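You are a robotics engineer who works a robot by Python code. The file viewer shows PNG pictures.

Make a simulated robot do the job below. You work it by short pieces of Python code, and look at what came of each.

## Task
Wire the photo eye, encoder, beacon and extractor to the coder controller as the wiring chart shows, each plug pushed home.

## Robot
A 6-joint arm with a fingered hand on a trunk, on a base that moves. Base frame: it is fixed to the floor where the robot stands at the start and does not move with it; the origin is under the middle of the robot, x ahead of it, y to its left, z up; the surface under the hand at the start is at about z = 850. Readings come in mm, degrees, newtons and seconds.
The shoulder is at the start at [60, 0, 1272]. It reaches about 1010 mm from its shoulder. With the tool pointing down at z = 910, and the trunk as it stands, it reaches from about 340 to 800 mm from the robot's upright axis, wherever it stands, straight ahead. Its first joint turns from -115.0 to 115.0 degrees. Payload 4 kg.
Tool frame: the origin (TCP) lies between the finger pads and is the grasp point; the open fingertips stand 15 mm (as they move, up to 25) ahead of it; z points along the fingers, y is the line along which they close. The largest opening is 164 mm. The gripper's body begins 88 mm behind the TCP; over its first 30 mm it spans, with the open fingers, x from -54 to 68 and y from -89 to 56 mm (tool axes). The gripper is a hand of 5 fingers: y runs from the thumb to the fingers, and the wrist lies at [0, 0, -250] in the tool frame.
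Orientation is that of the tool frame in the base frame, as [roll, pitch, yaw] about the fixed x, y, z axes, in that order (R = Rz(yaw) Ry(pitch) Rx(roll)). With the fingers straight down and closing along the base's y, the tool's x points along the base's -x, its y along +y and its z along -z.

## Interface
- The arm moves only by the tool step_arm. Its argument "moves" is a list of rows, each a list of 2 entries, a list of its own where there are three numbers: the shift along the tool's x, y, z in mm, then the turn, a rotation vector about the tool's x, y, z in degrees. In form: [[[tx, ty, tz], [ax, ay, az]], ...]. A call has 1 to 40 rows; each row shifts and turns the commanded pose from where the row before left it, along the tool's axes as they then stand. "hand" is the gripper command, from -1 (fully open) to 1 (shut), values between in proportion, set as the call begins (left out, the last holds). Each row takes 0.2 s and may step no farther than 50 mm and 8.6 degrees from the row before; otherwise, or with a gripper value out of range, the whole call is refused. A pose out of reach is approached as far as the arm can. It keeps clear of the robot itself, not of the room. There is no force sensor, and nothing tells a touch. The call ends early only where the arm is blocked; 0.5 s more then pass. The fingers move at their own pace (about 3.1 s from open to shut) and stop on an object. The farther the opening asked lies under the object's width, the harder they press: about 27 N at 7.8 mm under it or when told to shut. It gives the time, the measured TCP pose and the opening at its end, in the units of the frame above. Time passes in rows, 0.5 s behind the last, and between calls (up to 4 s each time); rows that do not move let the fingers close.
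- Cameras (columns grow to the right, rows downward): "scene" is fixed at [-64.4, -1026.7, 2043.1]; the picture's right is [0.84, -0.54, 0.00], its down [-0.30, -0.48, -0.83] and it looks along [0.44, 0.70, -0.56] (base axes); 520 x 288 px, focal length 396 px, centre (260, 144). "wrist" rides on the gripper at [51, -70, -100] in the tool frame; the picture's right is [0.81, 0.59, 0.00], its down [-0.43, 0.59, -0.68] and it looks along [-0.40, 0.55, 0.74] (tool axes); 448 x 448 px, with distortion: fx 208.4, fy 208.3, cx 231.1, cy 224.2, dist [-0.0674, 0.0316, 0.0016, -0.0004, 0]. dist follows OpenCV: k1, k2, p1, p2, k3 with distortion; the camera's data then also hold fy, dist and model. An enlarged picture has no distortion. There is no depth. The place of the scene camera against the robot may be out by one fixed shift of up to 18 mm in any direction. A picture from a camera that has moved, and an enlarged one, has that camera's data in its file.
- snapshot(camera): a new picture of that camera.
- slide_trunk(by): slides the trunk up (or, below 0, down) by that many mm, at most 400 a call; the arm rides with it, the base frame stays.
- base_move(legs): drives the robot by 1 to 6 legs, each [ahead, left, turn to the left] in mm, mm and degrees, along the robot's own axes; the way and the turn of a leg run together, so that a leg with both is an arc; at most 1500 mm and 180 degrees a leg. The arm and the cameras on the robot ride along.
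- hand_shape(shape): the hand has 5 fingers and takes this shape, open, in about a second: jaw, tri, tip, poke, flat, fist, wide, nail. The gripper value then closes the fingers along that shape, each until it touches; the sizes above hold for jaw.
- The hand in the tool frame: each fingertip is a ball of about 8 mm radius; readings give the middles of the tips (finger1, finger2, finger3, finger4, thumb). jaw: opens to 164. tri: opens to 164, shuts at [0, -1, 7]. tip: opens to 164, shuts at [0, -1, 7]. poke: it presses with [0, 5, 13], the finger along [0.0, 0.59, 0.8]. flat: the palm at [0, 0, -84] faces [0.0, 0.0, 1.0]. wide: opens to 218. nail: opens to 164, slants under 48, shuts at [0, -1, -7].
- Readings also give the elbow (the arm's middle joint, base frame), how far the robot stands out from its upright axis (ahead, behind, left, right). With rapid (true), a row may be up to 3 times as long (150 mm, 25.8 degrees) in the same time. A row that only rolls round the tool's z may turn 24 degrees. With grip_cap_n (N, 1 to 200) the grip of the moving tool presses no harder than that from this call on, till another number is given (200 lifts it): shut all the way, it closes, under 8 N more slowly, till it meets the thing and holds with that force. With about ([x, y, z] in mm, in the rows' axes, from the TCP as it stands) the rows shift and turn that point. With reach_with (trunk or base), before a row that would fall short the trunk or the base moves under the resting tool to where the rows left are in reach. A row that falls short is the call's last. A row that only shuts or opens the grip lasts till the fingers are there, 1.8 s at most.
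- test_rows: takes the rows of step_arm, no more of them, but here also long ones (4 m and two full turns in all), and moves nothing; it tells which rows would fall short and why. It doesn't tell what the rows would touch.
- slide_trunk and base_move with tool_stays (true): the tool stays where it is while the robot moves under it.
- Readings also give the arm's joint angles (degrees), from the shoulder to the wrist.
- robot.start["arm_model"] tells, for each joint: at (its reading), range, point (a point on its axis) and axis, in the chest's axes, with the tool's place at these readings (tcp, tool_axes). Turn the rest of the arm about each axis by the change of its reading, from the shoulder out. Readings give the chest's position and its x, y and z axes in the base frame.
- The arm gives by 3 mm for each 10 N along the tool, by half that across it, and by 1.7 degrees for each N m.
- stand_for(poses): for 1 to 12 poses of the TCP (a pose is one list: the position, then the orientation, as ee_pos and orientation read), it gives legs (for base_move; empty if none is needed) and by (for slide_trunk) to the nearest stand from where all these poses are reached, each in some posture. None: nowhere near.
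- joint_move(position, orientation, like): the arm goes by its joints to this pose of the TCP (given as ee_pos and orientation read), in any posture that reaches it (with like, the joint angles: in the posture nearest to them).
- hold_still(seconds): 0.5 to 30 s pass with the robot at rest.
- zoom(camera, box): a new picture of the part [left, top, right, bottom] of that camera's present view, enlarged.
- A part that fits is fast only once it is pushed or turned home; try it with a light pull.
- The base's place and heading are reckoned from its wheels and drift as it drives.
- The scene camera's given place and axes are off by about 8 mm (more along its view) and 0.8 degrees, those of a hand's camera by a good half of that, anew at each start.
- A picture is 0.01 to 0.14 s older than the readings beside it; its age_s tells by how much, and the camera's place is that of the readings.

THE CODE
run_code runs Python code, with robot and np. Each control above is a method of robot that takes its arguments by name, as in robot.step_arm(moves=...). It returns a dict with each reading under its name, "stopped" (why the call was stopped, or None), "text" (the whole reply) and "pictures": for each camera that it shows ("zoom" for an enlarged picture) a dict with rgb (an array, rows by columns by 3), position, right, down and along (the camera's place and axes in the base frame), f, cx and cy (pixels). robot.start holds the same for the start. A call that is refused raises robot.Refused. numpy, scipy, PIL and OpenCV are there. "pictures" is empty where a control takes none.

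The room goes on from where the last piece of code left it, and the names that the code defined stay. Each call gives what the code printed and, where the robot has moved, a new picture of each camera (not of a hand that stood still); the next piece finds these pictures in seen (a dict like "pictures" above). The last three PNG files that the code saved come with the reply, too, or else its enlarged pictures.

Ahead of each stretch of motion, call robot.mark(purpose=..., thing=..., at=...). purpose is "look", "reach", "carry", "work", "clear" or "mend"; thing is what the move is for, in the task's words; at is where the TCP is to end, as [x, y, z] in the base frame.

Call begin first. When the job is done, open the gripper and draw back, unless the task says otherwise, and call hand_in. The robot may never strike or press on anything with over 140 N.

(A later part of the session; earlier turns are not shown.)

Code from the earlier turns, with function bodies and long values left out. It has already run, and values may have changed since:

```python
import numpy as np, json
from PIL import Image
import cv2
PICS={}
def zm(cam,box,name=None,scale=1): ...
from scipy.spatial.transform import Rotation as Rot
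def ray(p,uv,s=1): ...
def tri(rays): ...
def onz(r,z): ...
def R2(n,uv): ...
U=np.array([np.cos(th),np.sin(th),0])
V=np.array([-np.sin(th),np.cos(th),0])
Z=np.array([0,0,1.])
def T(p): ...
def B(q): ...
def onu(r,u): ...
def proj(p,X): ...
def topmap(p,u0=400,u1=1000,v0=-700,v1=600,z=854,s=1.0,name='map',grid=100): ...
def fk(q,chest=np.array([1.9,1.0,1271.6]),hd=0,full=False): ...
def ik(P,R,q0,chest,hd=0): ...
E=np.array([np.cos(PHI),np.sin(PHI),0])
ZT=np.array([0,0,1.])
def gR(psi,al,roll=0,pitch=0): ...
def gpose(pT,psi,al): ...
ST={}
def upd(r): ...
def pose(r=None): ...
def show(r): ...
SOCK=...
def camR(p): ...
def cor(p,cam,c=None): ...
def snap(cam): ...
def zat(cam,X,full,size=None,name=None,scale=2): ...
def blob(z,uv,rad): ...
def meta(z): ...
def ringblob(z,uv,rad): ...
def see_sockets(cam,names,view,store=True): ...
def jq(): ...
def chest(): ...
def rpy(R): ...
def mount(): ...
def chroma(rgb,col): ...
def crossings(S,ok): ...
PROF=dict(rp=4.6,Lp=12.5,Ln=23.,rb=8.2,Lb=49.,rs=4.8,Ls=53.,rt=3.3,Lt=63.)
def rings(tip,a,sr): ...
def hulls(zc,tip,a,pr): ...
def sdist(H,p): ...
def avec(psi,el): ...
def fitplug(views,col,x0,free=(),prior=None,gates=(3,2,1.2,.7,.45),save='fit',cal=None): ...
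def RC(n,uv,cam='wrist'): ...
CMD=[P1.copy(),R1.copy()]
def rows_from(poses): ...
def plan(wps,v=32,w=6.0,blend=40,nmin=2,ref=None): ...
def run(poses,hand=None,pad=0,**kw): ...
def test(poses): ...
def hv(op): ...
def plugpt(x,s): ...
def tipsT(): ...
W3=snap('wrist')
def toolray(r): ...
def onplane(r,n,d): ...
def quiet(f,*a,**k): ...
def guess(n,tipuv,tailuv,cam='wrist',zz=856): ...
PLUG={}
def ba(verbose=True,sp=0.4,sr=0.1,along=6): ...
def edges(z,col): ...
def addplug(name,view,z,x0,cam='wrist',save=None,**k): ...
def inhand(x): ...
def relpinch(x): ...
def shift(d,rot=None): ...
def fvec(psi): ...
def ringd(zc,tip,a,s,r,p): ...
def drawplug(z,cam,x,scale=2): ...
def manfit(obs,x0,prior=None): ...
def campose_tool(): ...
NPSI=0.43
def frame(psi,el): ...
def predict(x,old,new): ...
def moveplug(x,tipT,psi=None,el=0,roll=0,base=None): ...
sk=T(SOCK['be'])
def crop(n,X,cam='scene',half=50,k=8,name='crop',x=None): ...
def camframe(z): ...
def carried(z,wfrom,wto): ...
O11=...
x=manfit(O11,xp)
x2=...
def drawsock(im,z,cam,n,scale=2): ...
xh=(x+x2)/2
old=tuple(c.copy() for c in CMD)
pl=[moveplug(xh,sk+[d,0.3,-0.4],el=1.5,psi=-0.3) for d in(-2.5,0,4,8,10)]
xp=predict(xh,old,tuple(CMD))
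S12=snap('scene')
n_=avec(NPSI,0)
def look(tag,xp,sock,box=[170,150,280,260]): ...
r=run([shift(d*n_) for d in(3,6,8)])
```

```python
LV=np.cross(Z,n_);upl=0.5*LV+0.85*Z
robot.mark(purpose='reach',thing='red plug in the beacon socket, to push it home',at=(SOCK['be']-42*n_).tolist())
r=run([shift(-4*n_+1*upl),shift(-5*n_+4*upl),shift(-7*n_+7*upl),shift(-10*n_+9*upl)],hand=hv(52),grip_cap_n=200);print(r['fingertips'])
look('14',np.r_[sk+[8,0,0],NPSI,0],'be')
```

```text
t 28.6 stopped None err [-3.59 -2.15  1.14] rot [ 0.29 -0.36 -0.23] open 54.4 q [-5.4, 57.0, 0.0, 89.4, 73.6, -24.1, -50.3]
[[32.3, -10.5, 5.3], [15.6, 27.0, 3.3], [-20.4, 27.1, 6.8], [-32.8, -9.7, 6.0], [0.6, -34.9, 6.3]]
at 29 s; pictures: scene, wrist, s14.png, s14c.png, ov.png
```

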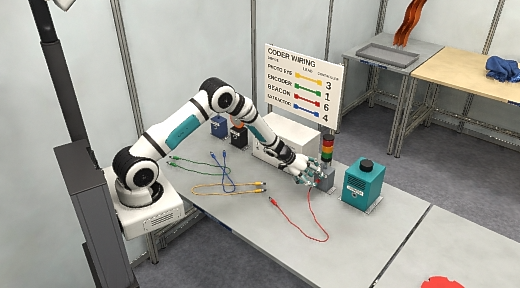

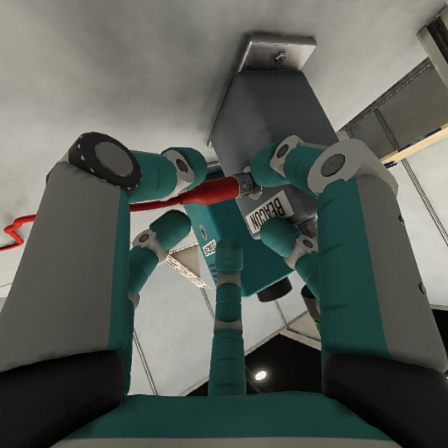

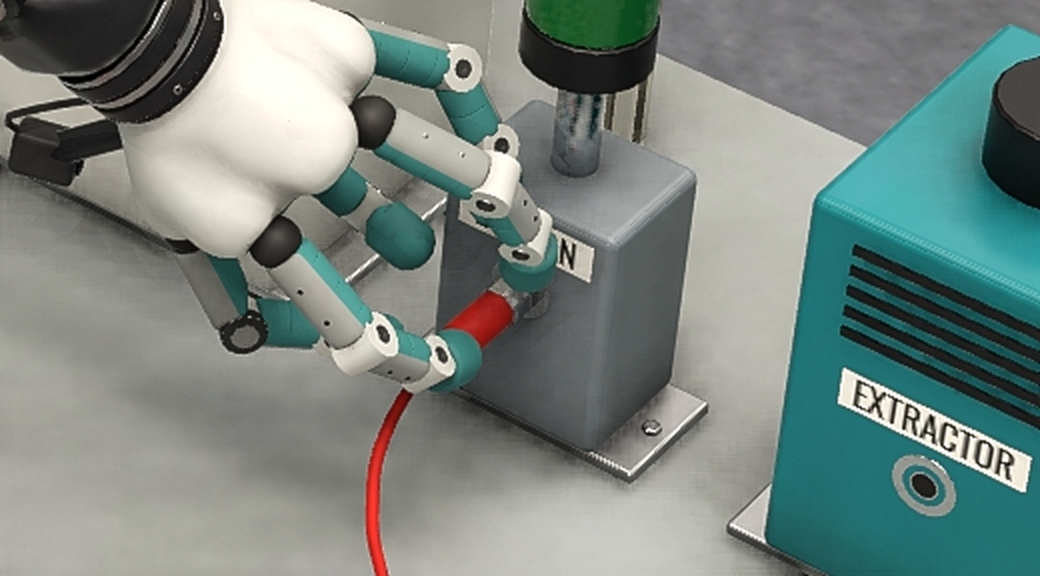

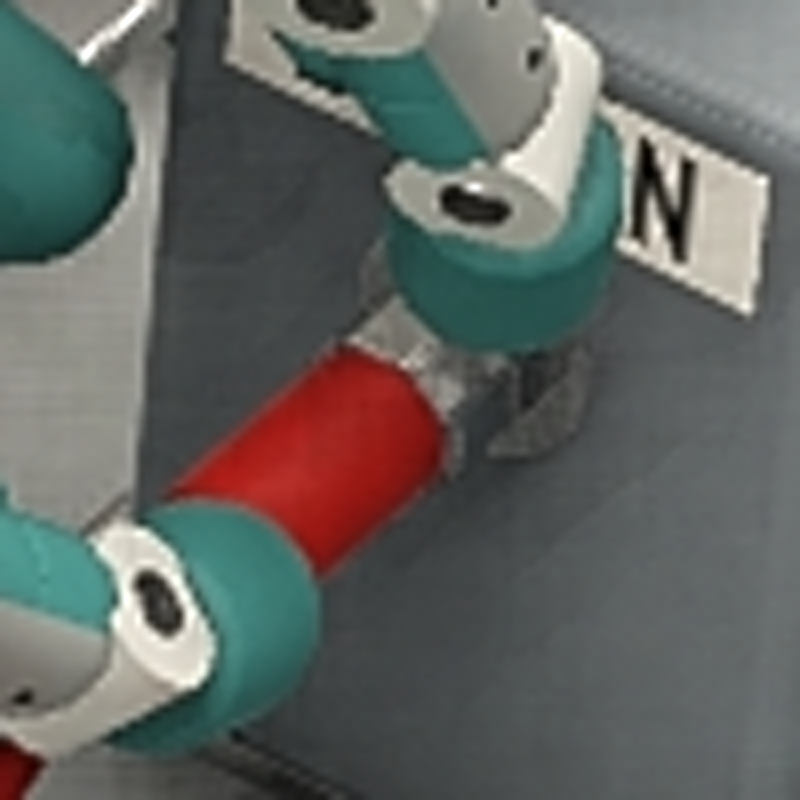

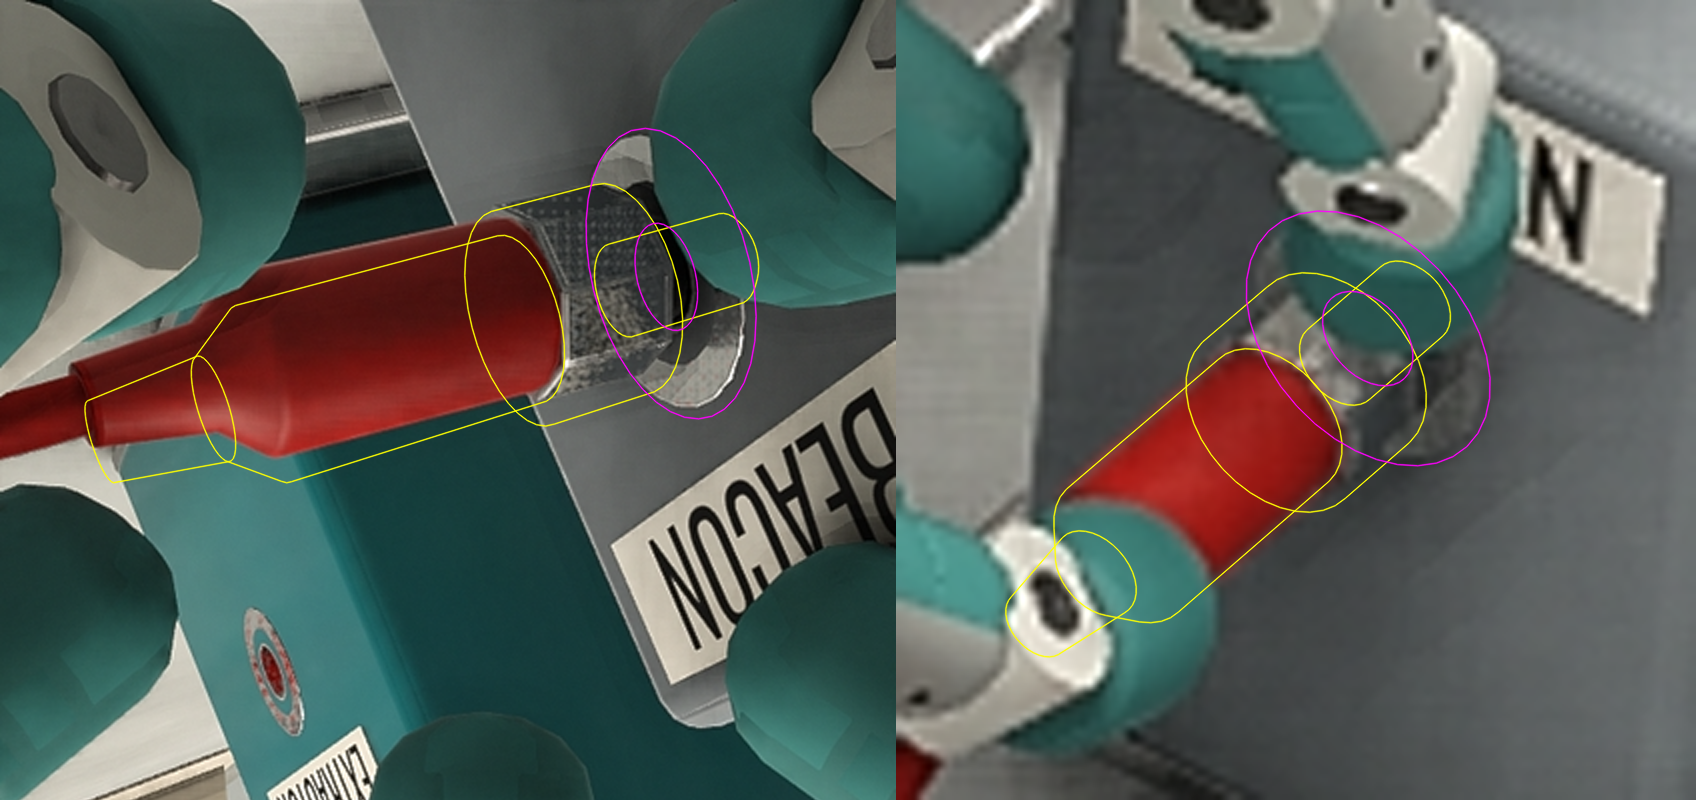

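```python
x,_=fitplug([(PICS['w14'],'wrist'),(PICS['s14'],'scene')],'r',np.r_[sk+[8,0,0],NPSI,2.5],gates=(2,1.2,.8,.5),save=None);relpinch(x)
C0=7*ZT
def axial(sock,s,depth,al=75,dz=0,dv=0,roll=0):
    R=gR(NPSI,al);R=Rot.from_rotvec(np.radians(roll)*n_).as_matrix()@R
    return SOCK[sock]+(depth-s)*n_+dz*Z+dv*LV-R@C0,R
tg=axial('be',42,x[0]-sk[0],dz=-0.8)
pl=plan([shift(-6*n_),tg],v=12,w=6.5,blend=5,ref=C0);print(len(pl));test(pl)
# clearance of fingertips from the panel and from the plug on the way
for p,R in pl:
    tp=np.array([T(p+R@np.array(t)) for t in ST['fingertips']]);print((sk[0]-tp[:,0]).round(0),np.hypot(tp[:,1]-sk[1],tp[:,2]-sk[2]).round(0))
```

```text
plug [ 866.38 -263.54  919.21    0.47    2.62] {} n [(363, 13), (69, 0)] med 0.71
f1 s,left,up [22.5 38.8 11.8]
f2 s,left,up [13.9 10.4 40.2]
f3 s,left,up [ 36.5 -17.8  40. ]
f4 s,left,up [65.9 -9.7 15.9]
th s,left,up [57.2 26.2 -3.8]
11
every row is in reach
fingertips at the last pose, as now bent (base frame): [[858.0, 9.0, 929.0], [871.0, -25.0, 949.0], [878.0, -53.0, 928.0], [864.0, -45.0, 892.0], [852.0, -6.0, 892.0]]
[16.  8. 30. 59. 50.] [43. 41. 40. 14. 30.]
[19. 11. 33. 61. 52.] [43. 41. 39. 13. 30.]
[20. 13. 33. 59. 51.] [43. 40. 37. 11. 30.]
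[21. 15. 33. 57. 49.] [42. 39. 35. 12. 30.]
[23. 18. 33. 55. 48.] [41. 38. 34. 15. 30.]
[25. 20. 33. 53. 47.] [40. 36. 33. 19. 31.]
[27. 23. 33. 51. 46.] [39. 35. 33. 23. 32.]
[29. 25. 33. 48. 45.] [37. 33. 33. 27. 32.]
[31. 27. 32. 45. 44.] [35. 32. 33. 31. 33.]
[33. 29. 32. 43. 43.] [34. 31. 34. 33. 34.]
[34. 30. 32. 42. 42.] [34. 30. 34. 34. 34.]
at 29 s; pictures: scene, wrist
```

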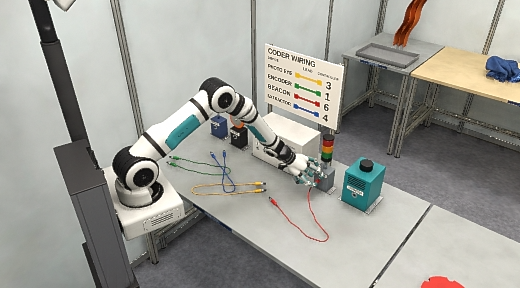

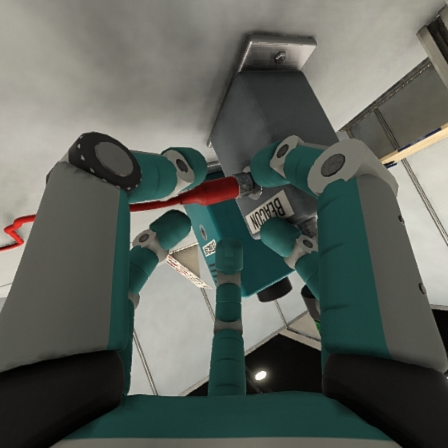

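```python
REF=28.5*E+7*ZT
R_=Rot.from_rotvec(np.radians(10)*n_).as_matrix()@CMD[1]
mid=CMD[0]+CMD[1]@REF+(-3.6*U-2.15*V)*0
w1=(mid-5*n_-8*LV+1*Z-R_@REF,R_)
pl=plan([w1,tg],v=12,w=6.5,blend=4,ref=REF);print(len(pl))
for p,R in pl:
    tp=np.array([T(p+R@np.array(t)) for t in ST['fingertips']]);print((sk[0]-tp[:,0]).round(0),np.hypot(tp[:,1]-sk[1],tp[:,2]-sk[2]+1.5).round(0))
test(pl)
```

```text
11
[13.  5. 28. 56. 47.] [42. 42. 42. 16. 28.]
[15.  7. 30. 58. 49.] [39. 41. 43. 18. 25.]
[18. 10. 31. 59. 51.] [37. 41. 44. 19. 23.]
[19. 12. 31. 57. 49.] [38. 41. 42. 18. 23.]
[20. 14. 31. 55. 48.] [38. 41. 40. 18. 24.]
[22. 17. 31. 52. 47.] [38. 40. 39. 20. 25.]
[25. 20. 31. 50. 45.] [38. 38. 37. 22. 27.]
[27. 23. 31. 48. 44.] [37. 37. 36. 25. 29.]
[30. 26. 32. 45. 43.] [36. 34. 35. 29. 31.]
[32. 29. 32. 43. 43.] [35. 33. 34. 32. 32.]
[34. 30. 32. 42. 42.] [34. 32. 34. 33. 33.]
every row is in reach
fingertips at the last pose, as now bent (base frame): [[858.0, 9.0, 928.0], [871.0, -25.0, 949.0], [878.0, -52.0, 928.0], [864.0, -45.0, 892.0], [852.0, -6.0, 892.0]]
at 29 s; pictures: scene, wrist
```

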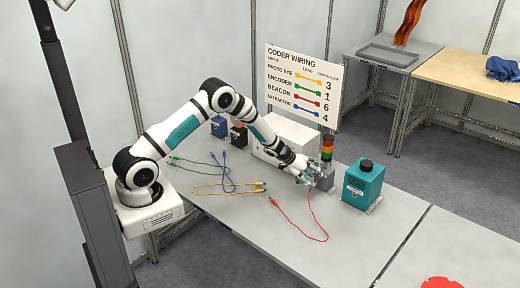

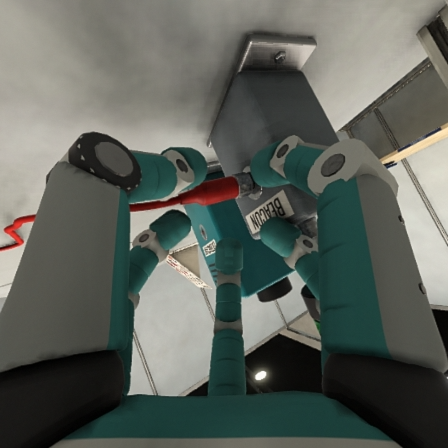

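```python
r=run(pl);print(r['fingertips'])
look('15',x,'be',box=[160,140,300,280])
x,_=fitplug([(PICS['w15'],'wrist')],'r',x,gates=(2,1.2,.8,.5),prior=lambda y:[(y[1]-sk[1])*10,(y[2]-sk[2])*10],save='fit');relpinch(x)
```

```text
t 31.6 stopped None err [-1.42  0.1   0.84] rot [-0.19 -0.04  0.06] open 53.7 q [13.2, 69.5, 0.0, 92.3, -34.0, -59.6, 46.3]
[[32.3, -10.5, 5.3], [19.8, 27.9, 6.3], [-20.3, 28.1, 7.7], [-32.8, -9.7, 6.0], [0.6, -34.9, 6.3]]
plug [ 862.46 -259.9   918.05    8.49    2.94] {} n [(345, 41)] med 0.84
f1 s,left,up [33.7 32.3 13.2]
f2 s,left,up [30.  -1.  35.8]
f3 s,left,up [ 40.4 -32.6  13.5]
f4 s,left,up [ 51.9 -19.2 -22.2]
th s,left,up [ 46.1  22.3 -23.5]
at 32 s; pictures: scene, wrist, s15c.png, ov.png, fit.png
```

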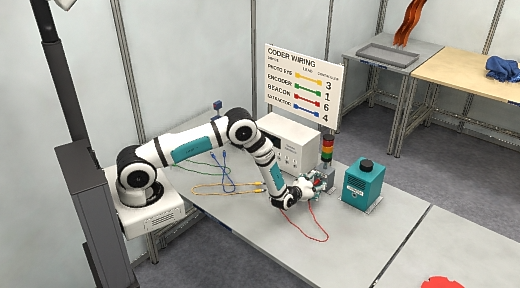

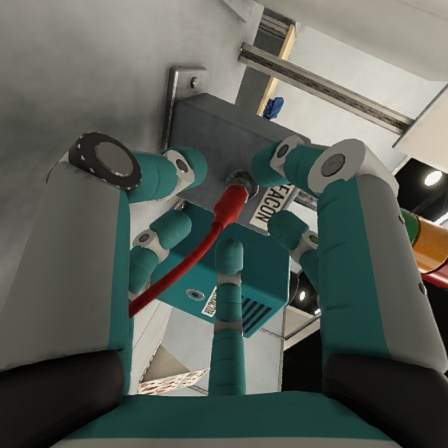

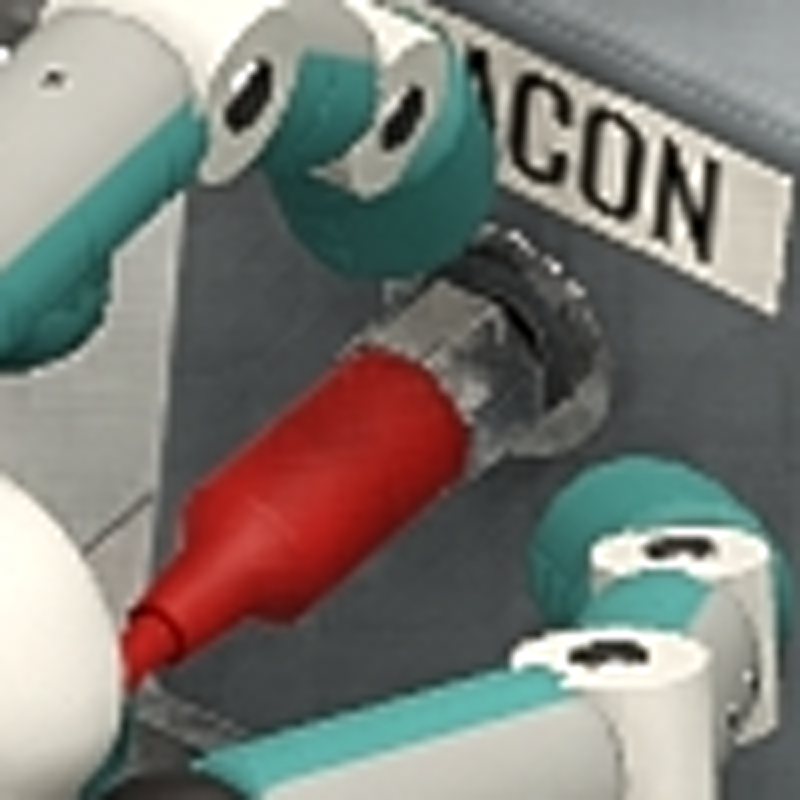

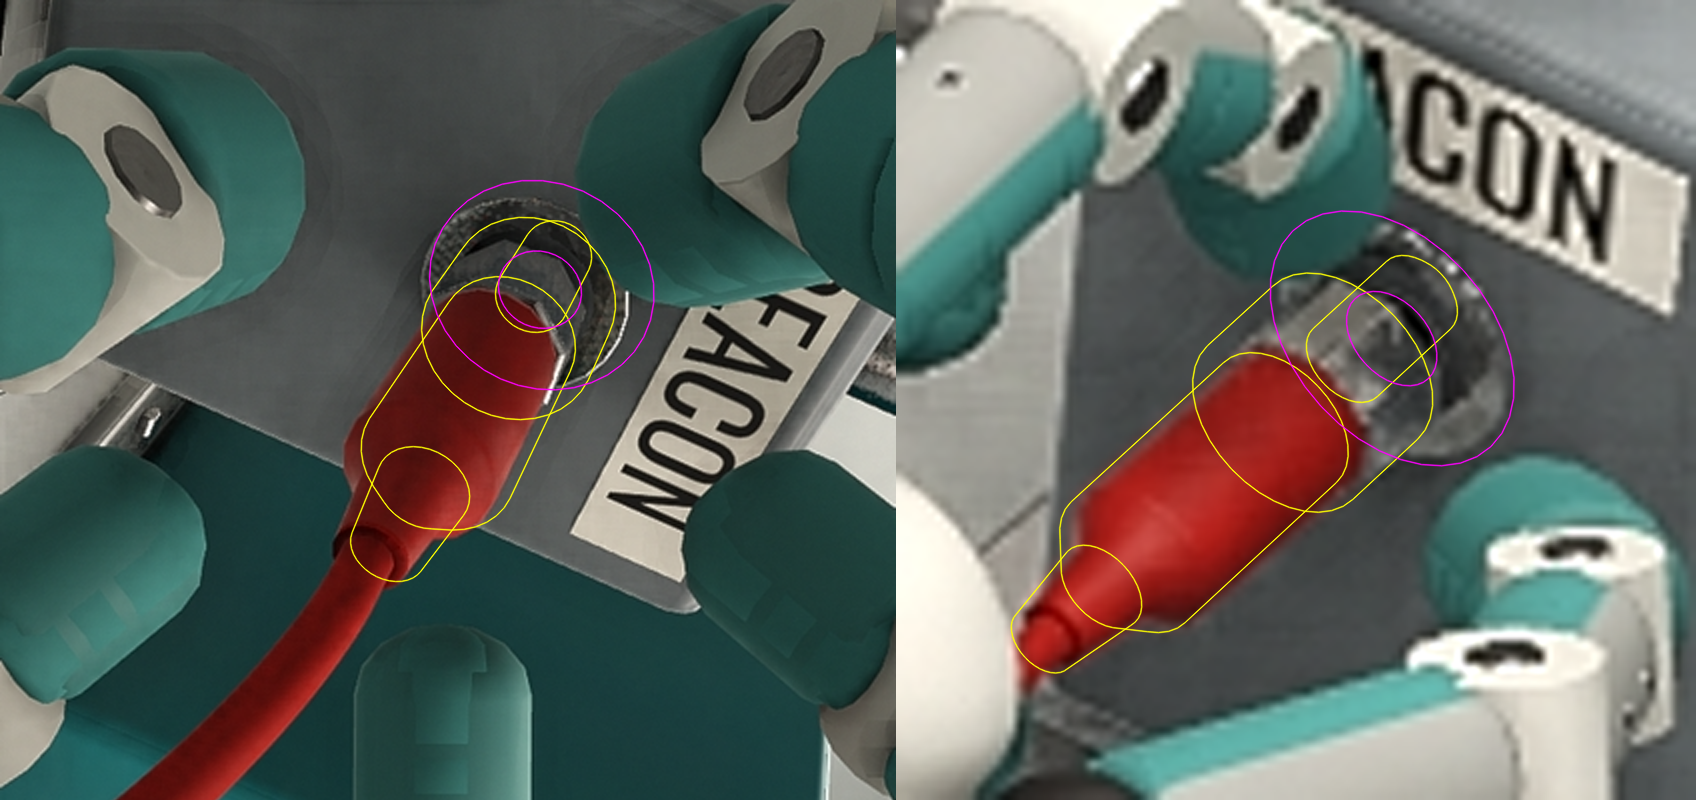

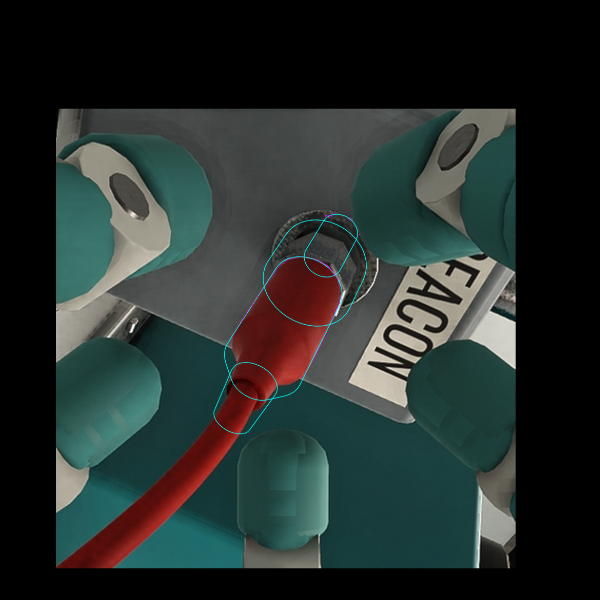

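```python
robot.mark(purpose='work',thing='red plug, push home in the beacon socket',at=(CMD[0]+4*n_).tolist())
r=run([shift(-1.2*Z)],hand=1,pad=4,grip_cap_n=25);print(r['fingertips'])
look('16',np.r_[sk+[9,0,0],NPSI,0],'be',box=[160,140,300,280])
```

```text
t 33.1 stopped None err [ 0.49 -0.14  0.34] rot [-0.19 -0.04 -0.04] open 21.2 q [13.2, 69.8, 0.0, 92.0, -33.9, -59.6, 46.2]
[[18.3, -5.8, 7.2], [10.6, 14.4, 7.1], [-10.2, 14.2, 7.3], [-16.8, -5.0, 6.6], [0.0, -19.4, 6.0]]
at 33 s; pictures: scene, wrist, s16.png, s16c.png, ov.png
```

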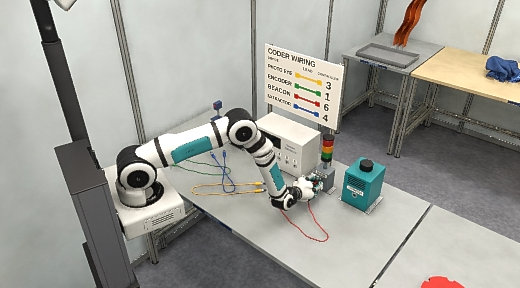

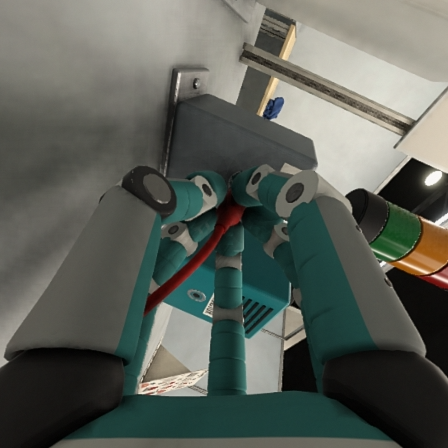

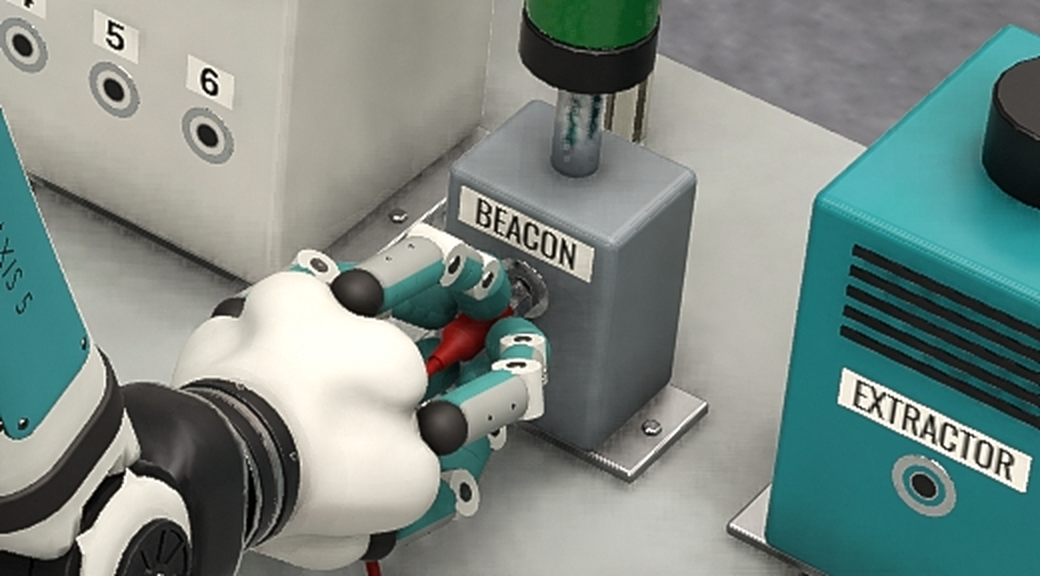

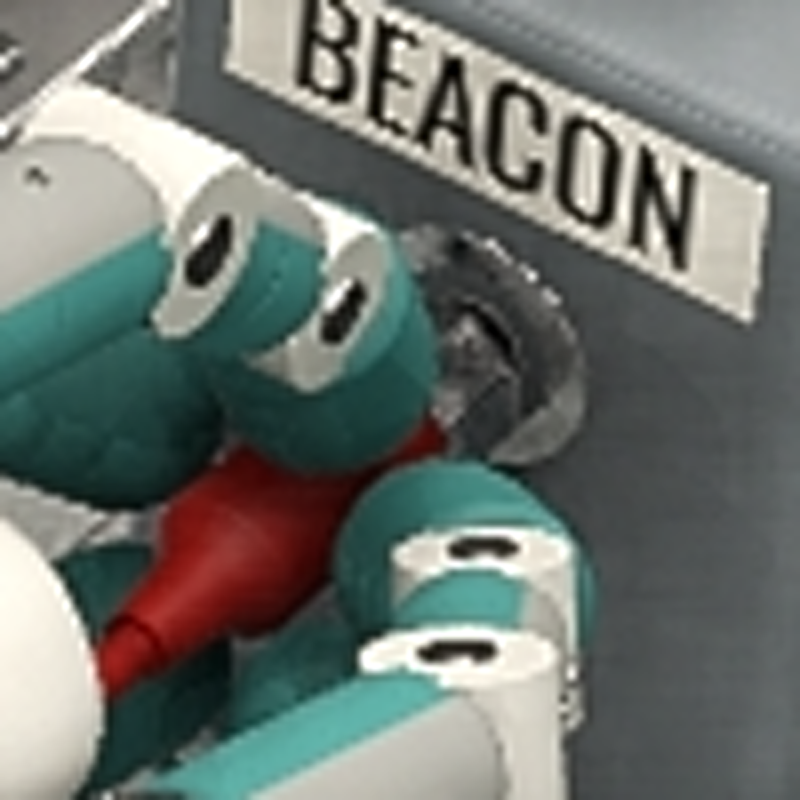

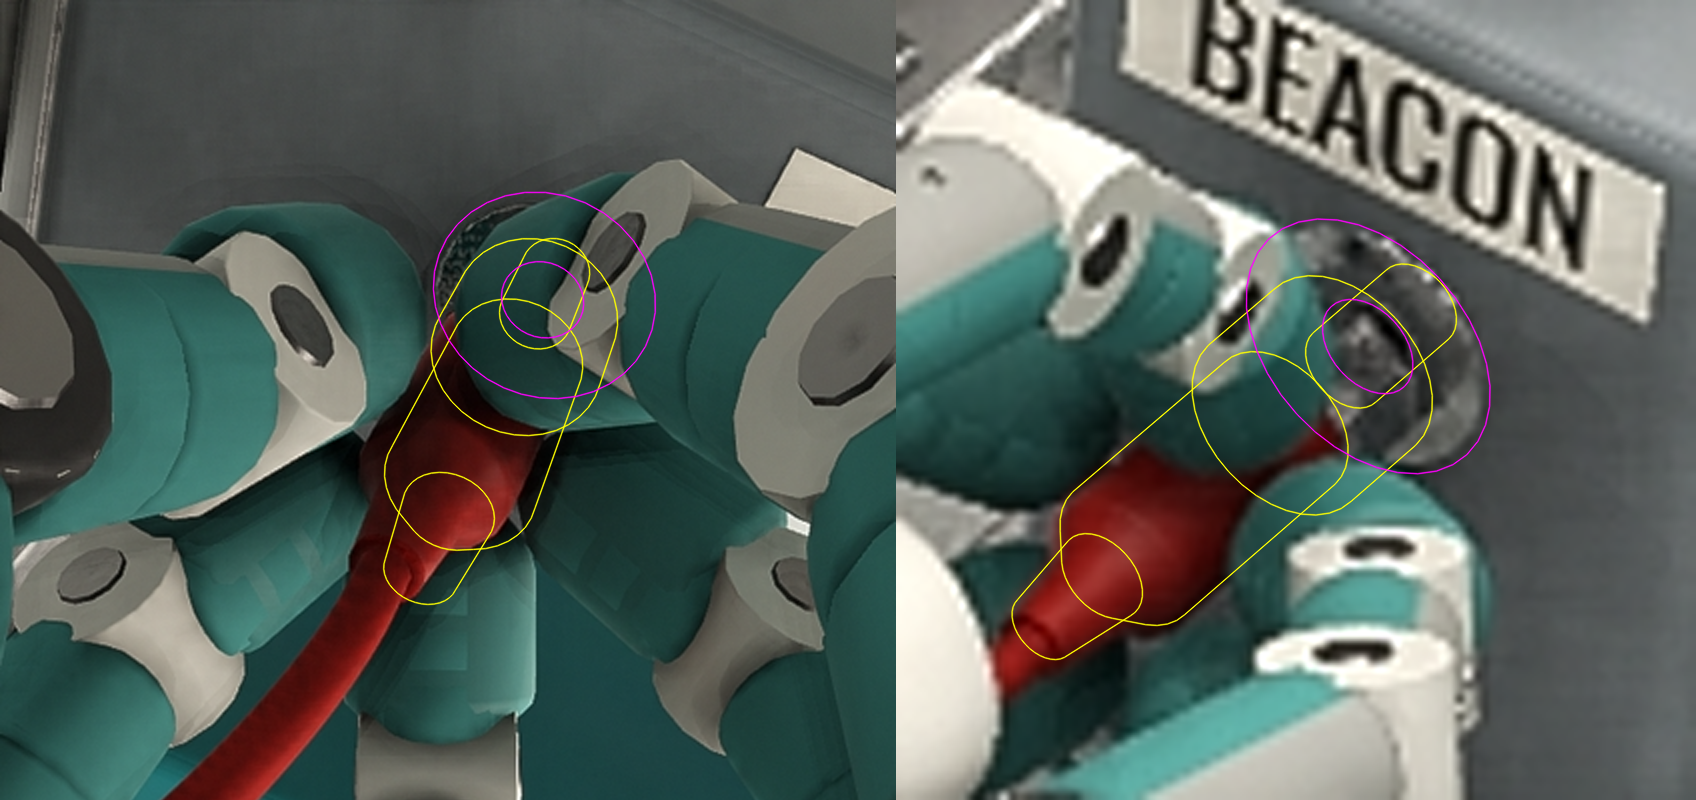

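```python
r=run([shift(d*n_+0.8*Z) for d in(0.5,3,6,9,11)],pad=1);print(r['fingertips'])
look('17',np.r_[sk+[13,0,0],NPSI,0],'be',box=[160,140,300,280])
```

```text
t 34.6 stopped None err [-5.49 -1.59 -0.06] rot [ 0.01 -0.02  0.06] open 10.5 q [12.9, 70.3, 0.0, 90.6, -34.0, -58.8, 46.9]
[[12.6, -5.9, 5.5], [8.0, 10.6, 5.5], [-7.8, 9.0, 6.1], [-10.5, -4.3, 7.5], [-0.8, -14.2, 6.2]]
at 35 s; pictures: scene, wrist, s17.png, s17c.png, ov.png
```

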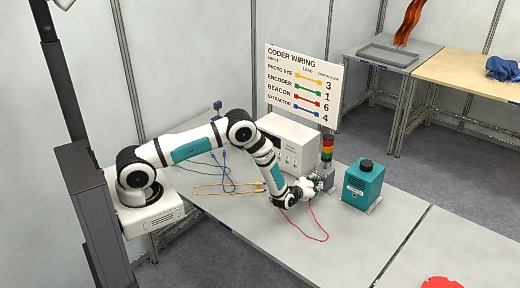

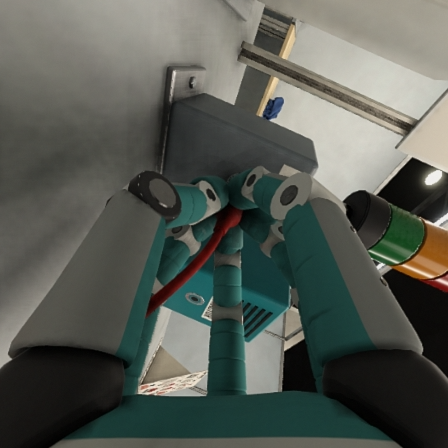

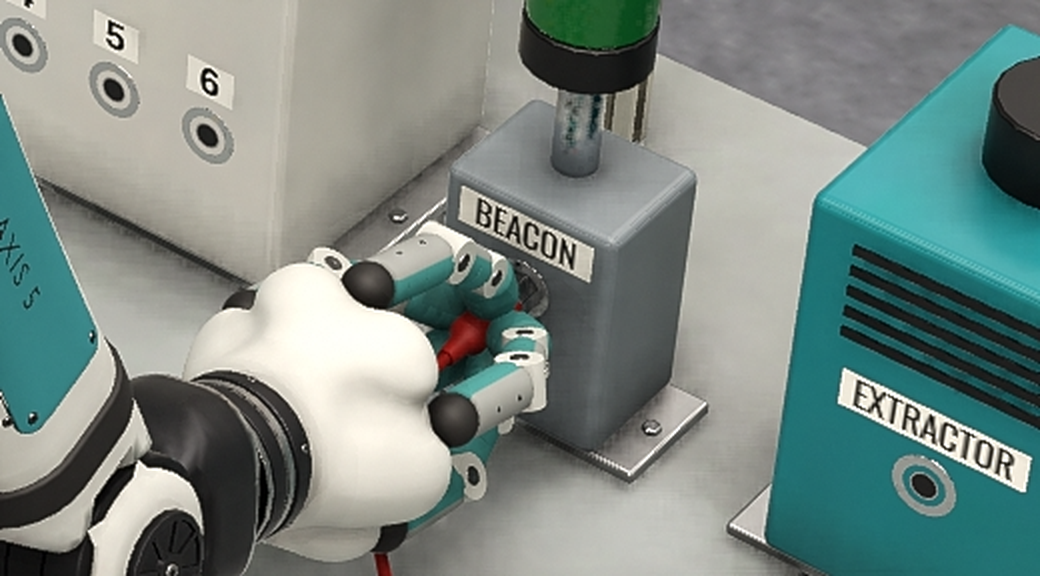

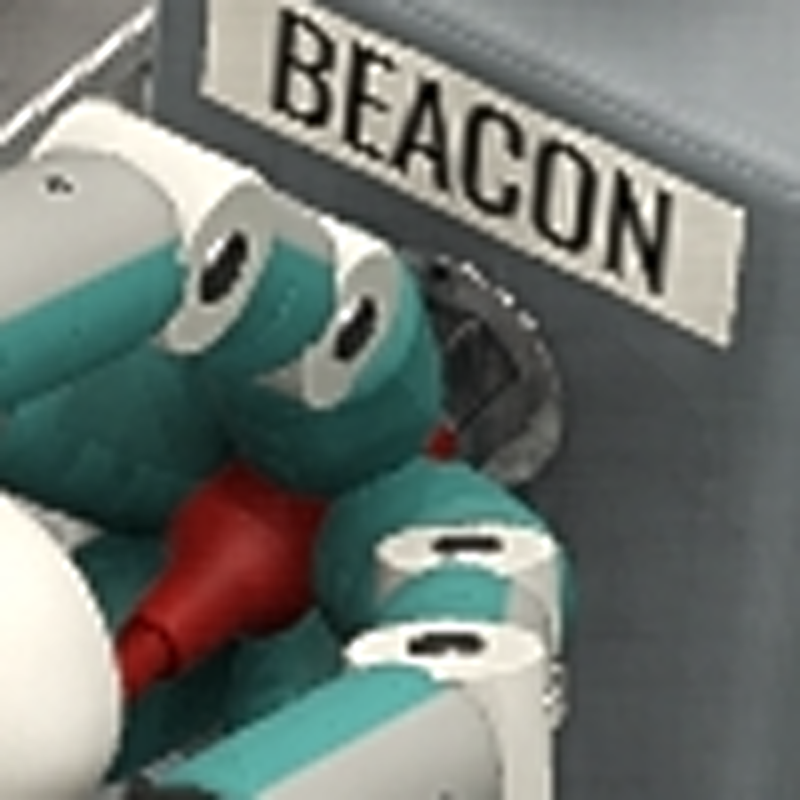

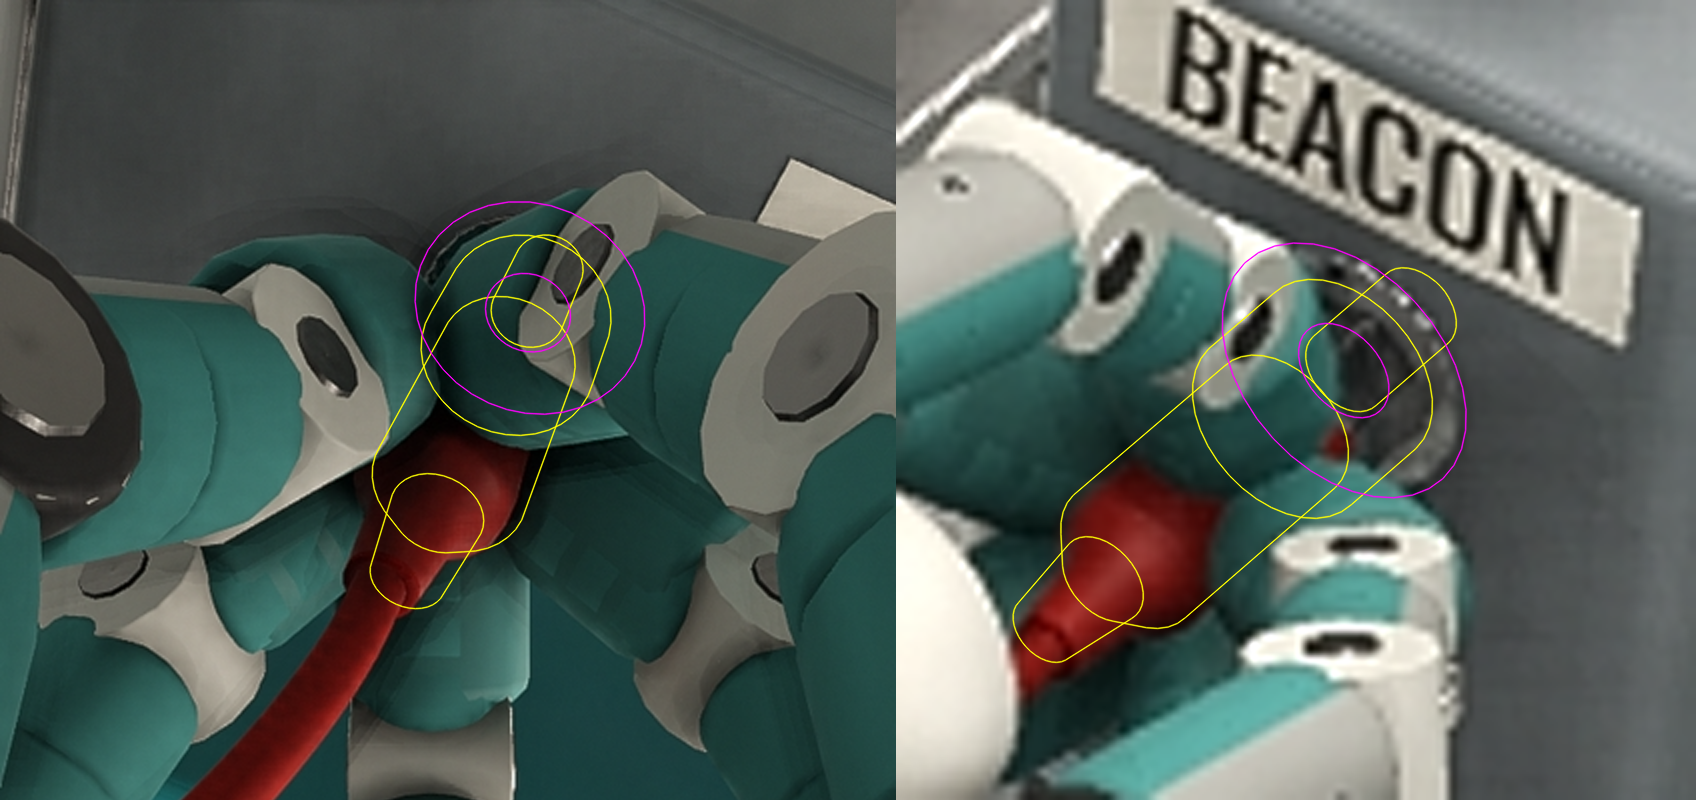

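```python
robot.mark(purpose='work',thing='red plug in the beacon, light pull',at=(CMD[0]-7.5*n_).tolist())
r=run([shift(-d*n_) for d in(4,6.5,7.8)]);print(r['fingertips'])
look('18',np.r_[sk+[13,0,0],NPSI,0],'be',box=[160,140,300,280])
```

```text
t 35.7 stopped None err [2.36 0.43 1.14] rot [-0.16 -0.29 -0.21] open 10.5 q [12.9, 70.0, 0.0, 91.2, -33.7, -59.3, 46.4]
[[12.6, -5.9, 5.5], [8.0, 10.6, 5.5], [-8.0, 9.3, 6.9], [-10.5, -4.3, 7.5], [-0.8, -14.2, 6.2]]
at 36 s; pictures: scene, wrist, s18.png, s18c.png, ov.png
```

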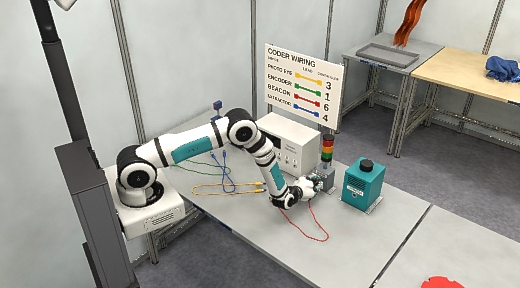

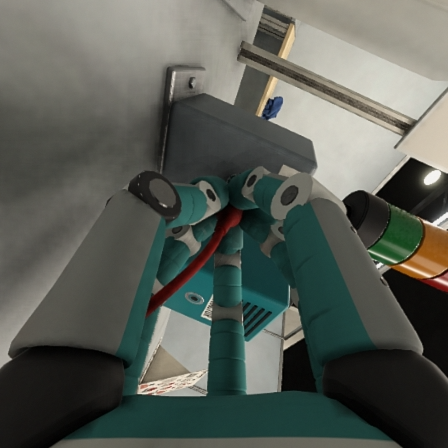

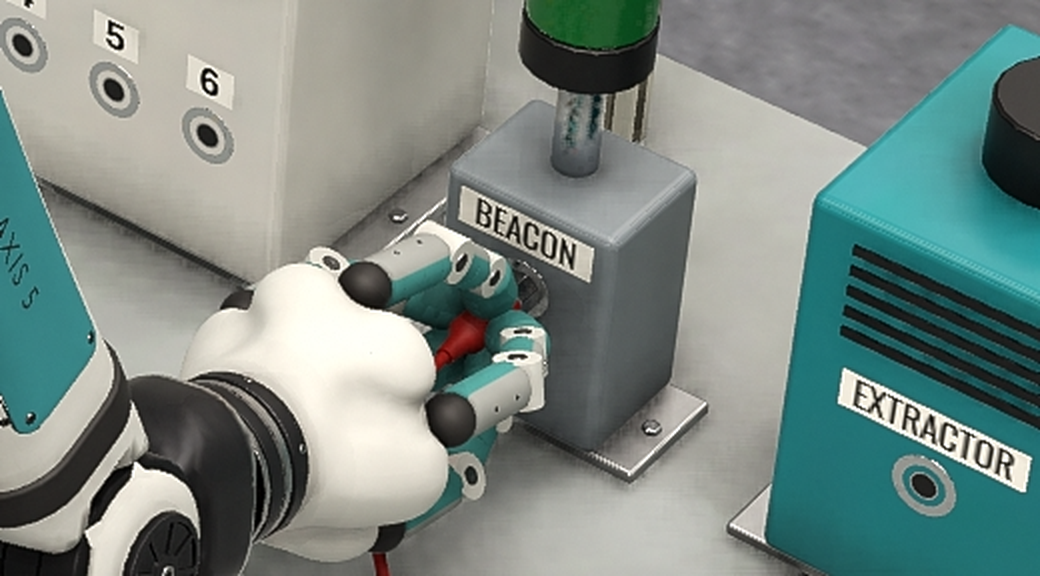

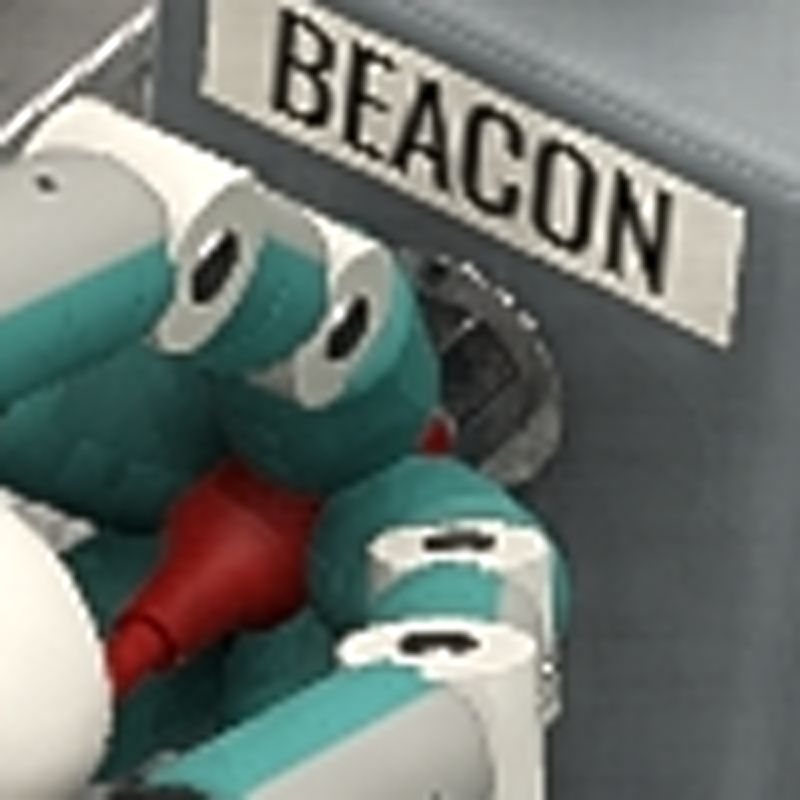

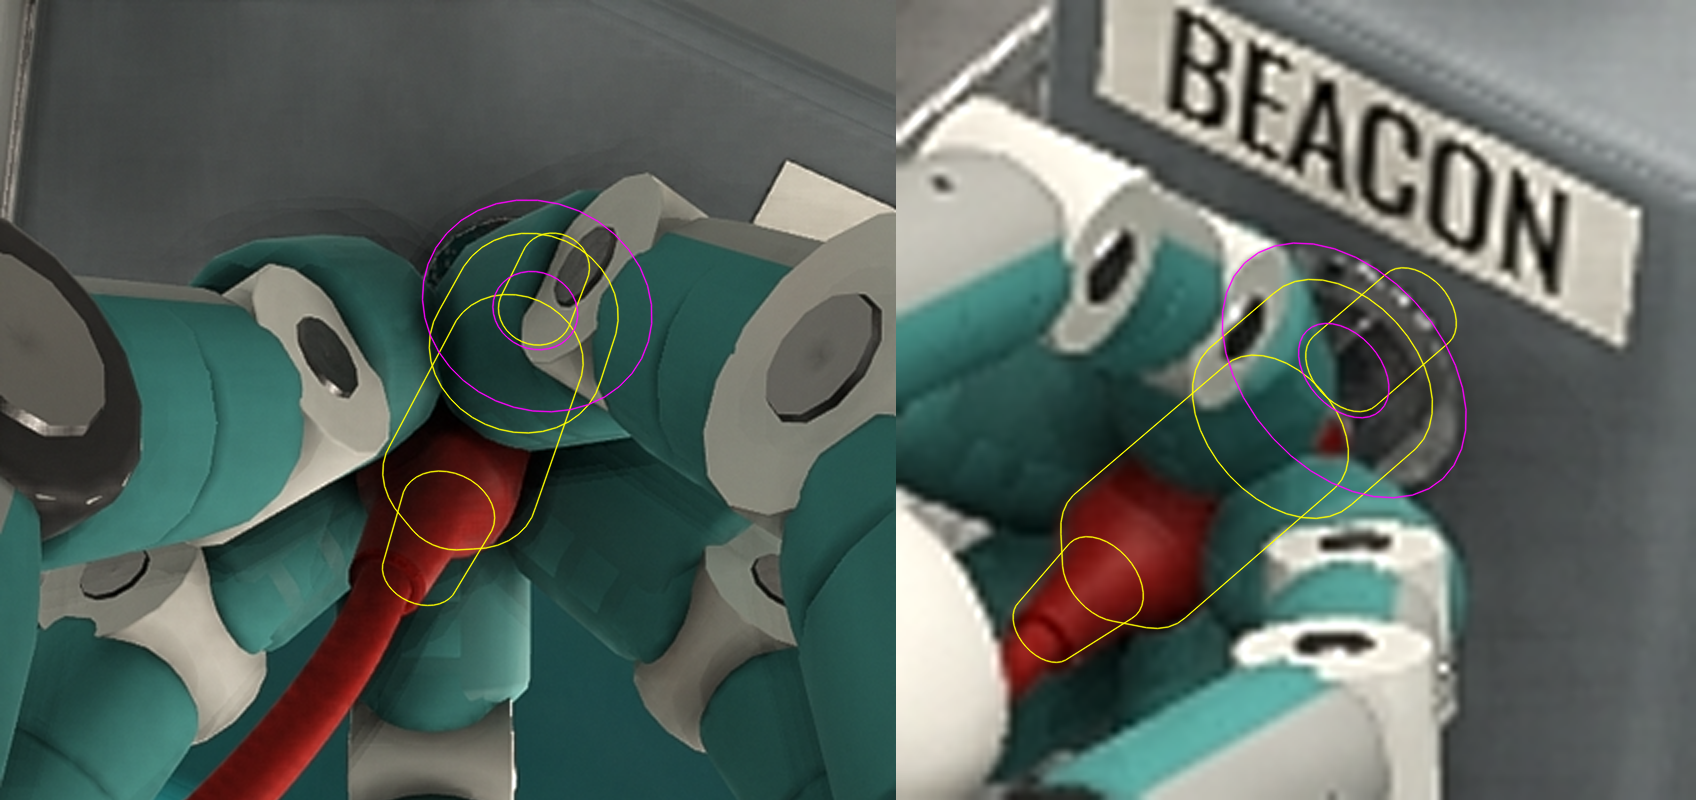

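```python
Wn=snap('wrist');Pn,Rn=pose()
def camat(pose_):
    q=dict(Wn);P,R=pose_;D=R@Rn.T
    q['position']=P+D@(Wn['position']-Pn)
    for k in('right','down','along'): q[k]=D@Wn[k]
    return cor(q,'wrist')
PIN0=23*E+7*ZT
im=W3['rgb'].copy();im=cv2.resize(im,None,fx=2,fy=2)
x=PLUG['r2']
for back,h,c in[(0,70,(255,255,0)),(0,90,(255,0,255)),(25,70,(0,255,255)),(-15,70,(0,0,255)),(0,11,(255,255,255))]:
    cam=camat(gpose(T(plugpt(x,45+back))+[0,0,h],x[3],57))
    for H in hulls(cam,B(x[:3]),avec(x[3],0),PROF).values(): cv2.polylines(im,[(H*2).astype(np.int32)],True,c,1)
Image.fromarray(im).save('ov.png')
```

```text
at 36 s; pictures: ov.png
```

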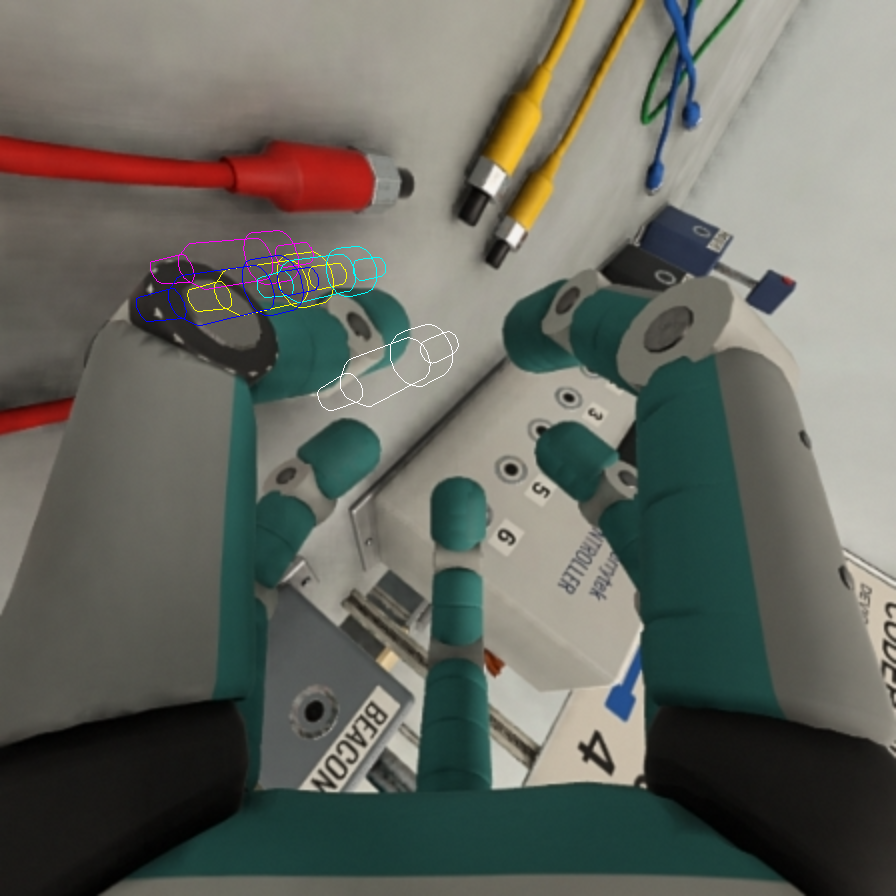

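```python
def hover(x,back=20,right=20,h=55,al=57):
    l=np.cross(Z,avec(x[3],0));return gpose(T(plugpt(x,45+back)-right*l)+[0,0,h],x[3],al)
def release_path(nxt,up=50,**k):
    first=[shift(1.5*n_),shift(1.5*n_),shift(1.0*n_)]
    save=[c.copy() for c in CMD];a=shift(-10*n_+4*Z);b=shift(-26*n_+up*Z);CMD[0],CMD[1]=first[-1]
    pl=first+plan([a,b]+nxt,**k);CMD[0],CMD[1]=save;return pl
tg=hover(PLUG['r2'])
pl=release_path([tg],v=30,w=6.5,blend=12);print(len(pl));test(pl)
robot.mark(purpose='clear',thing='red plug in the beacon',at=pl[7][0].tolist())
r=run(pl[:3],hand=hv(54))
robot.mark(purpose='reach',thing='red lead, second plug',at=gpose(T(plugpt(PLUG['r2'],45)),72,57)[0].tolist())
r=run(pl[3:]);print(r['fingertips'])
Wf=snap('wrist');z=zat('wrist',plugpt(PLUG['r2'],30),Wf,size=130,name='w19')
Sf=snap('scene');zs=zat('scene',SOCK['be'],Sf,name='s19')
```

```text
19
every row is in reach
fingertips at the last pose, as now bent (base frame): [[679.0, 13.0, 934.0], [694.0, 19.0, 943.0], [705.0, 13.0, 933.0], [700.0, 7.0, 923.0], [685.0, 5.0, 922.0]]
t 36.7 stopped None err [ 0.8  -1.5   0.84] rot [-0.2   0.04 -0.09] open 55.9 q [13.0, 70.0, 0.0, 91.1, -33.9, -58.9, 46.6]
t 41.1 stopped None err [-0.58 -0.1  -0.47] rot [ 0.11 -0.08 -0.19] open 55.8 q [22.0, 65.4, 0.0, 80.2, -124.8, -73.6, 69.2]
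[[34.0, -10.5, 6.5], [20.4, 29.3, 5.3], [-20.8, 28.9, 5.9], [-34.0, -11.7, 6.1], [-0.6, -35.5, 5.9]]
at 41 s; pictures: scene, wrist, w19.png, s19.png
```

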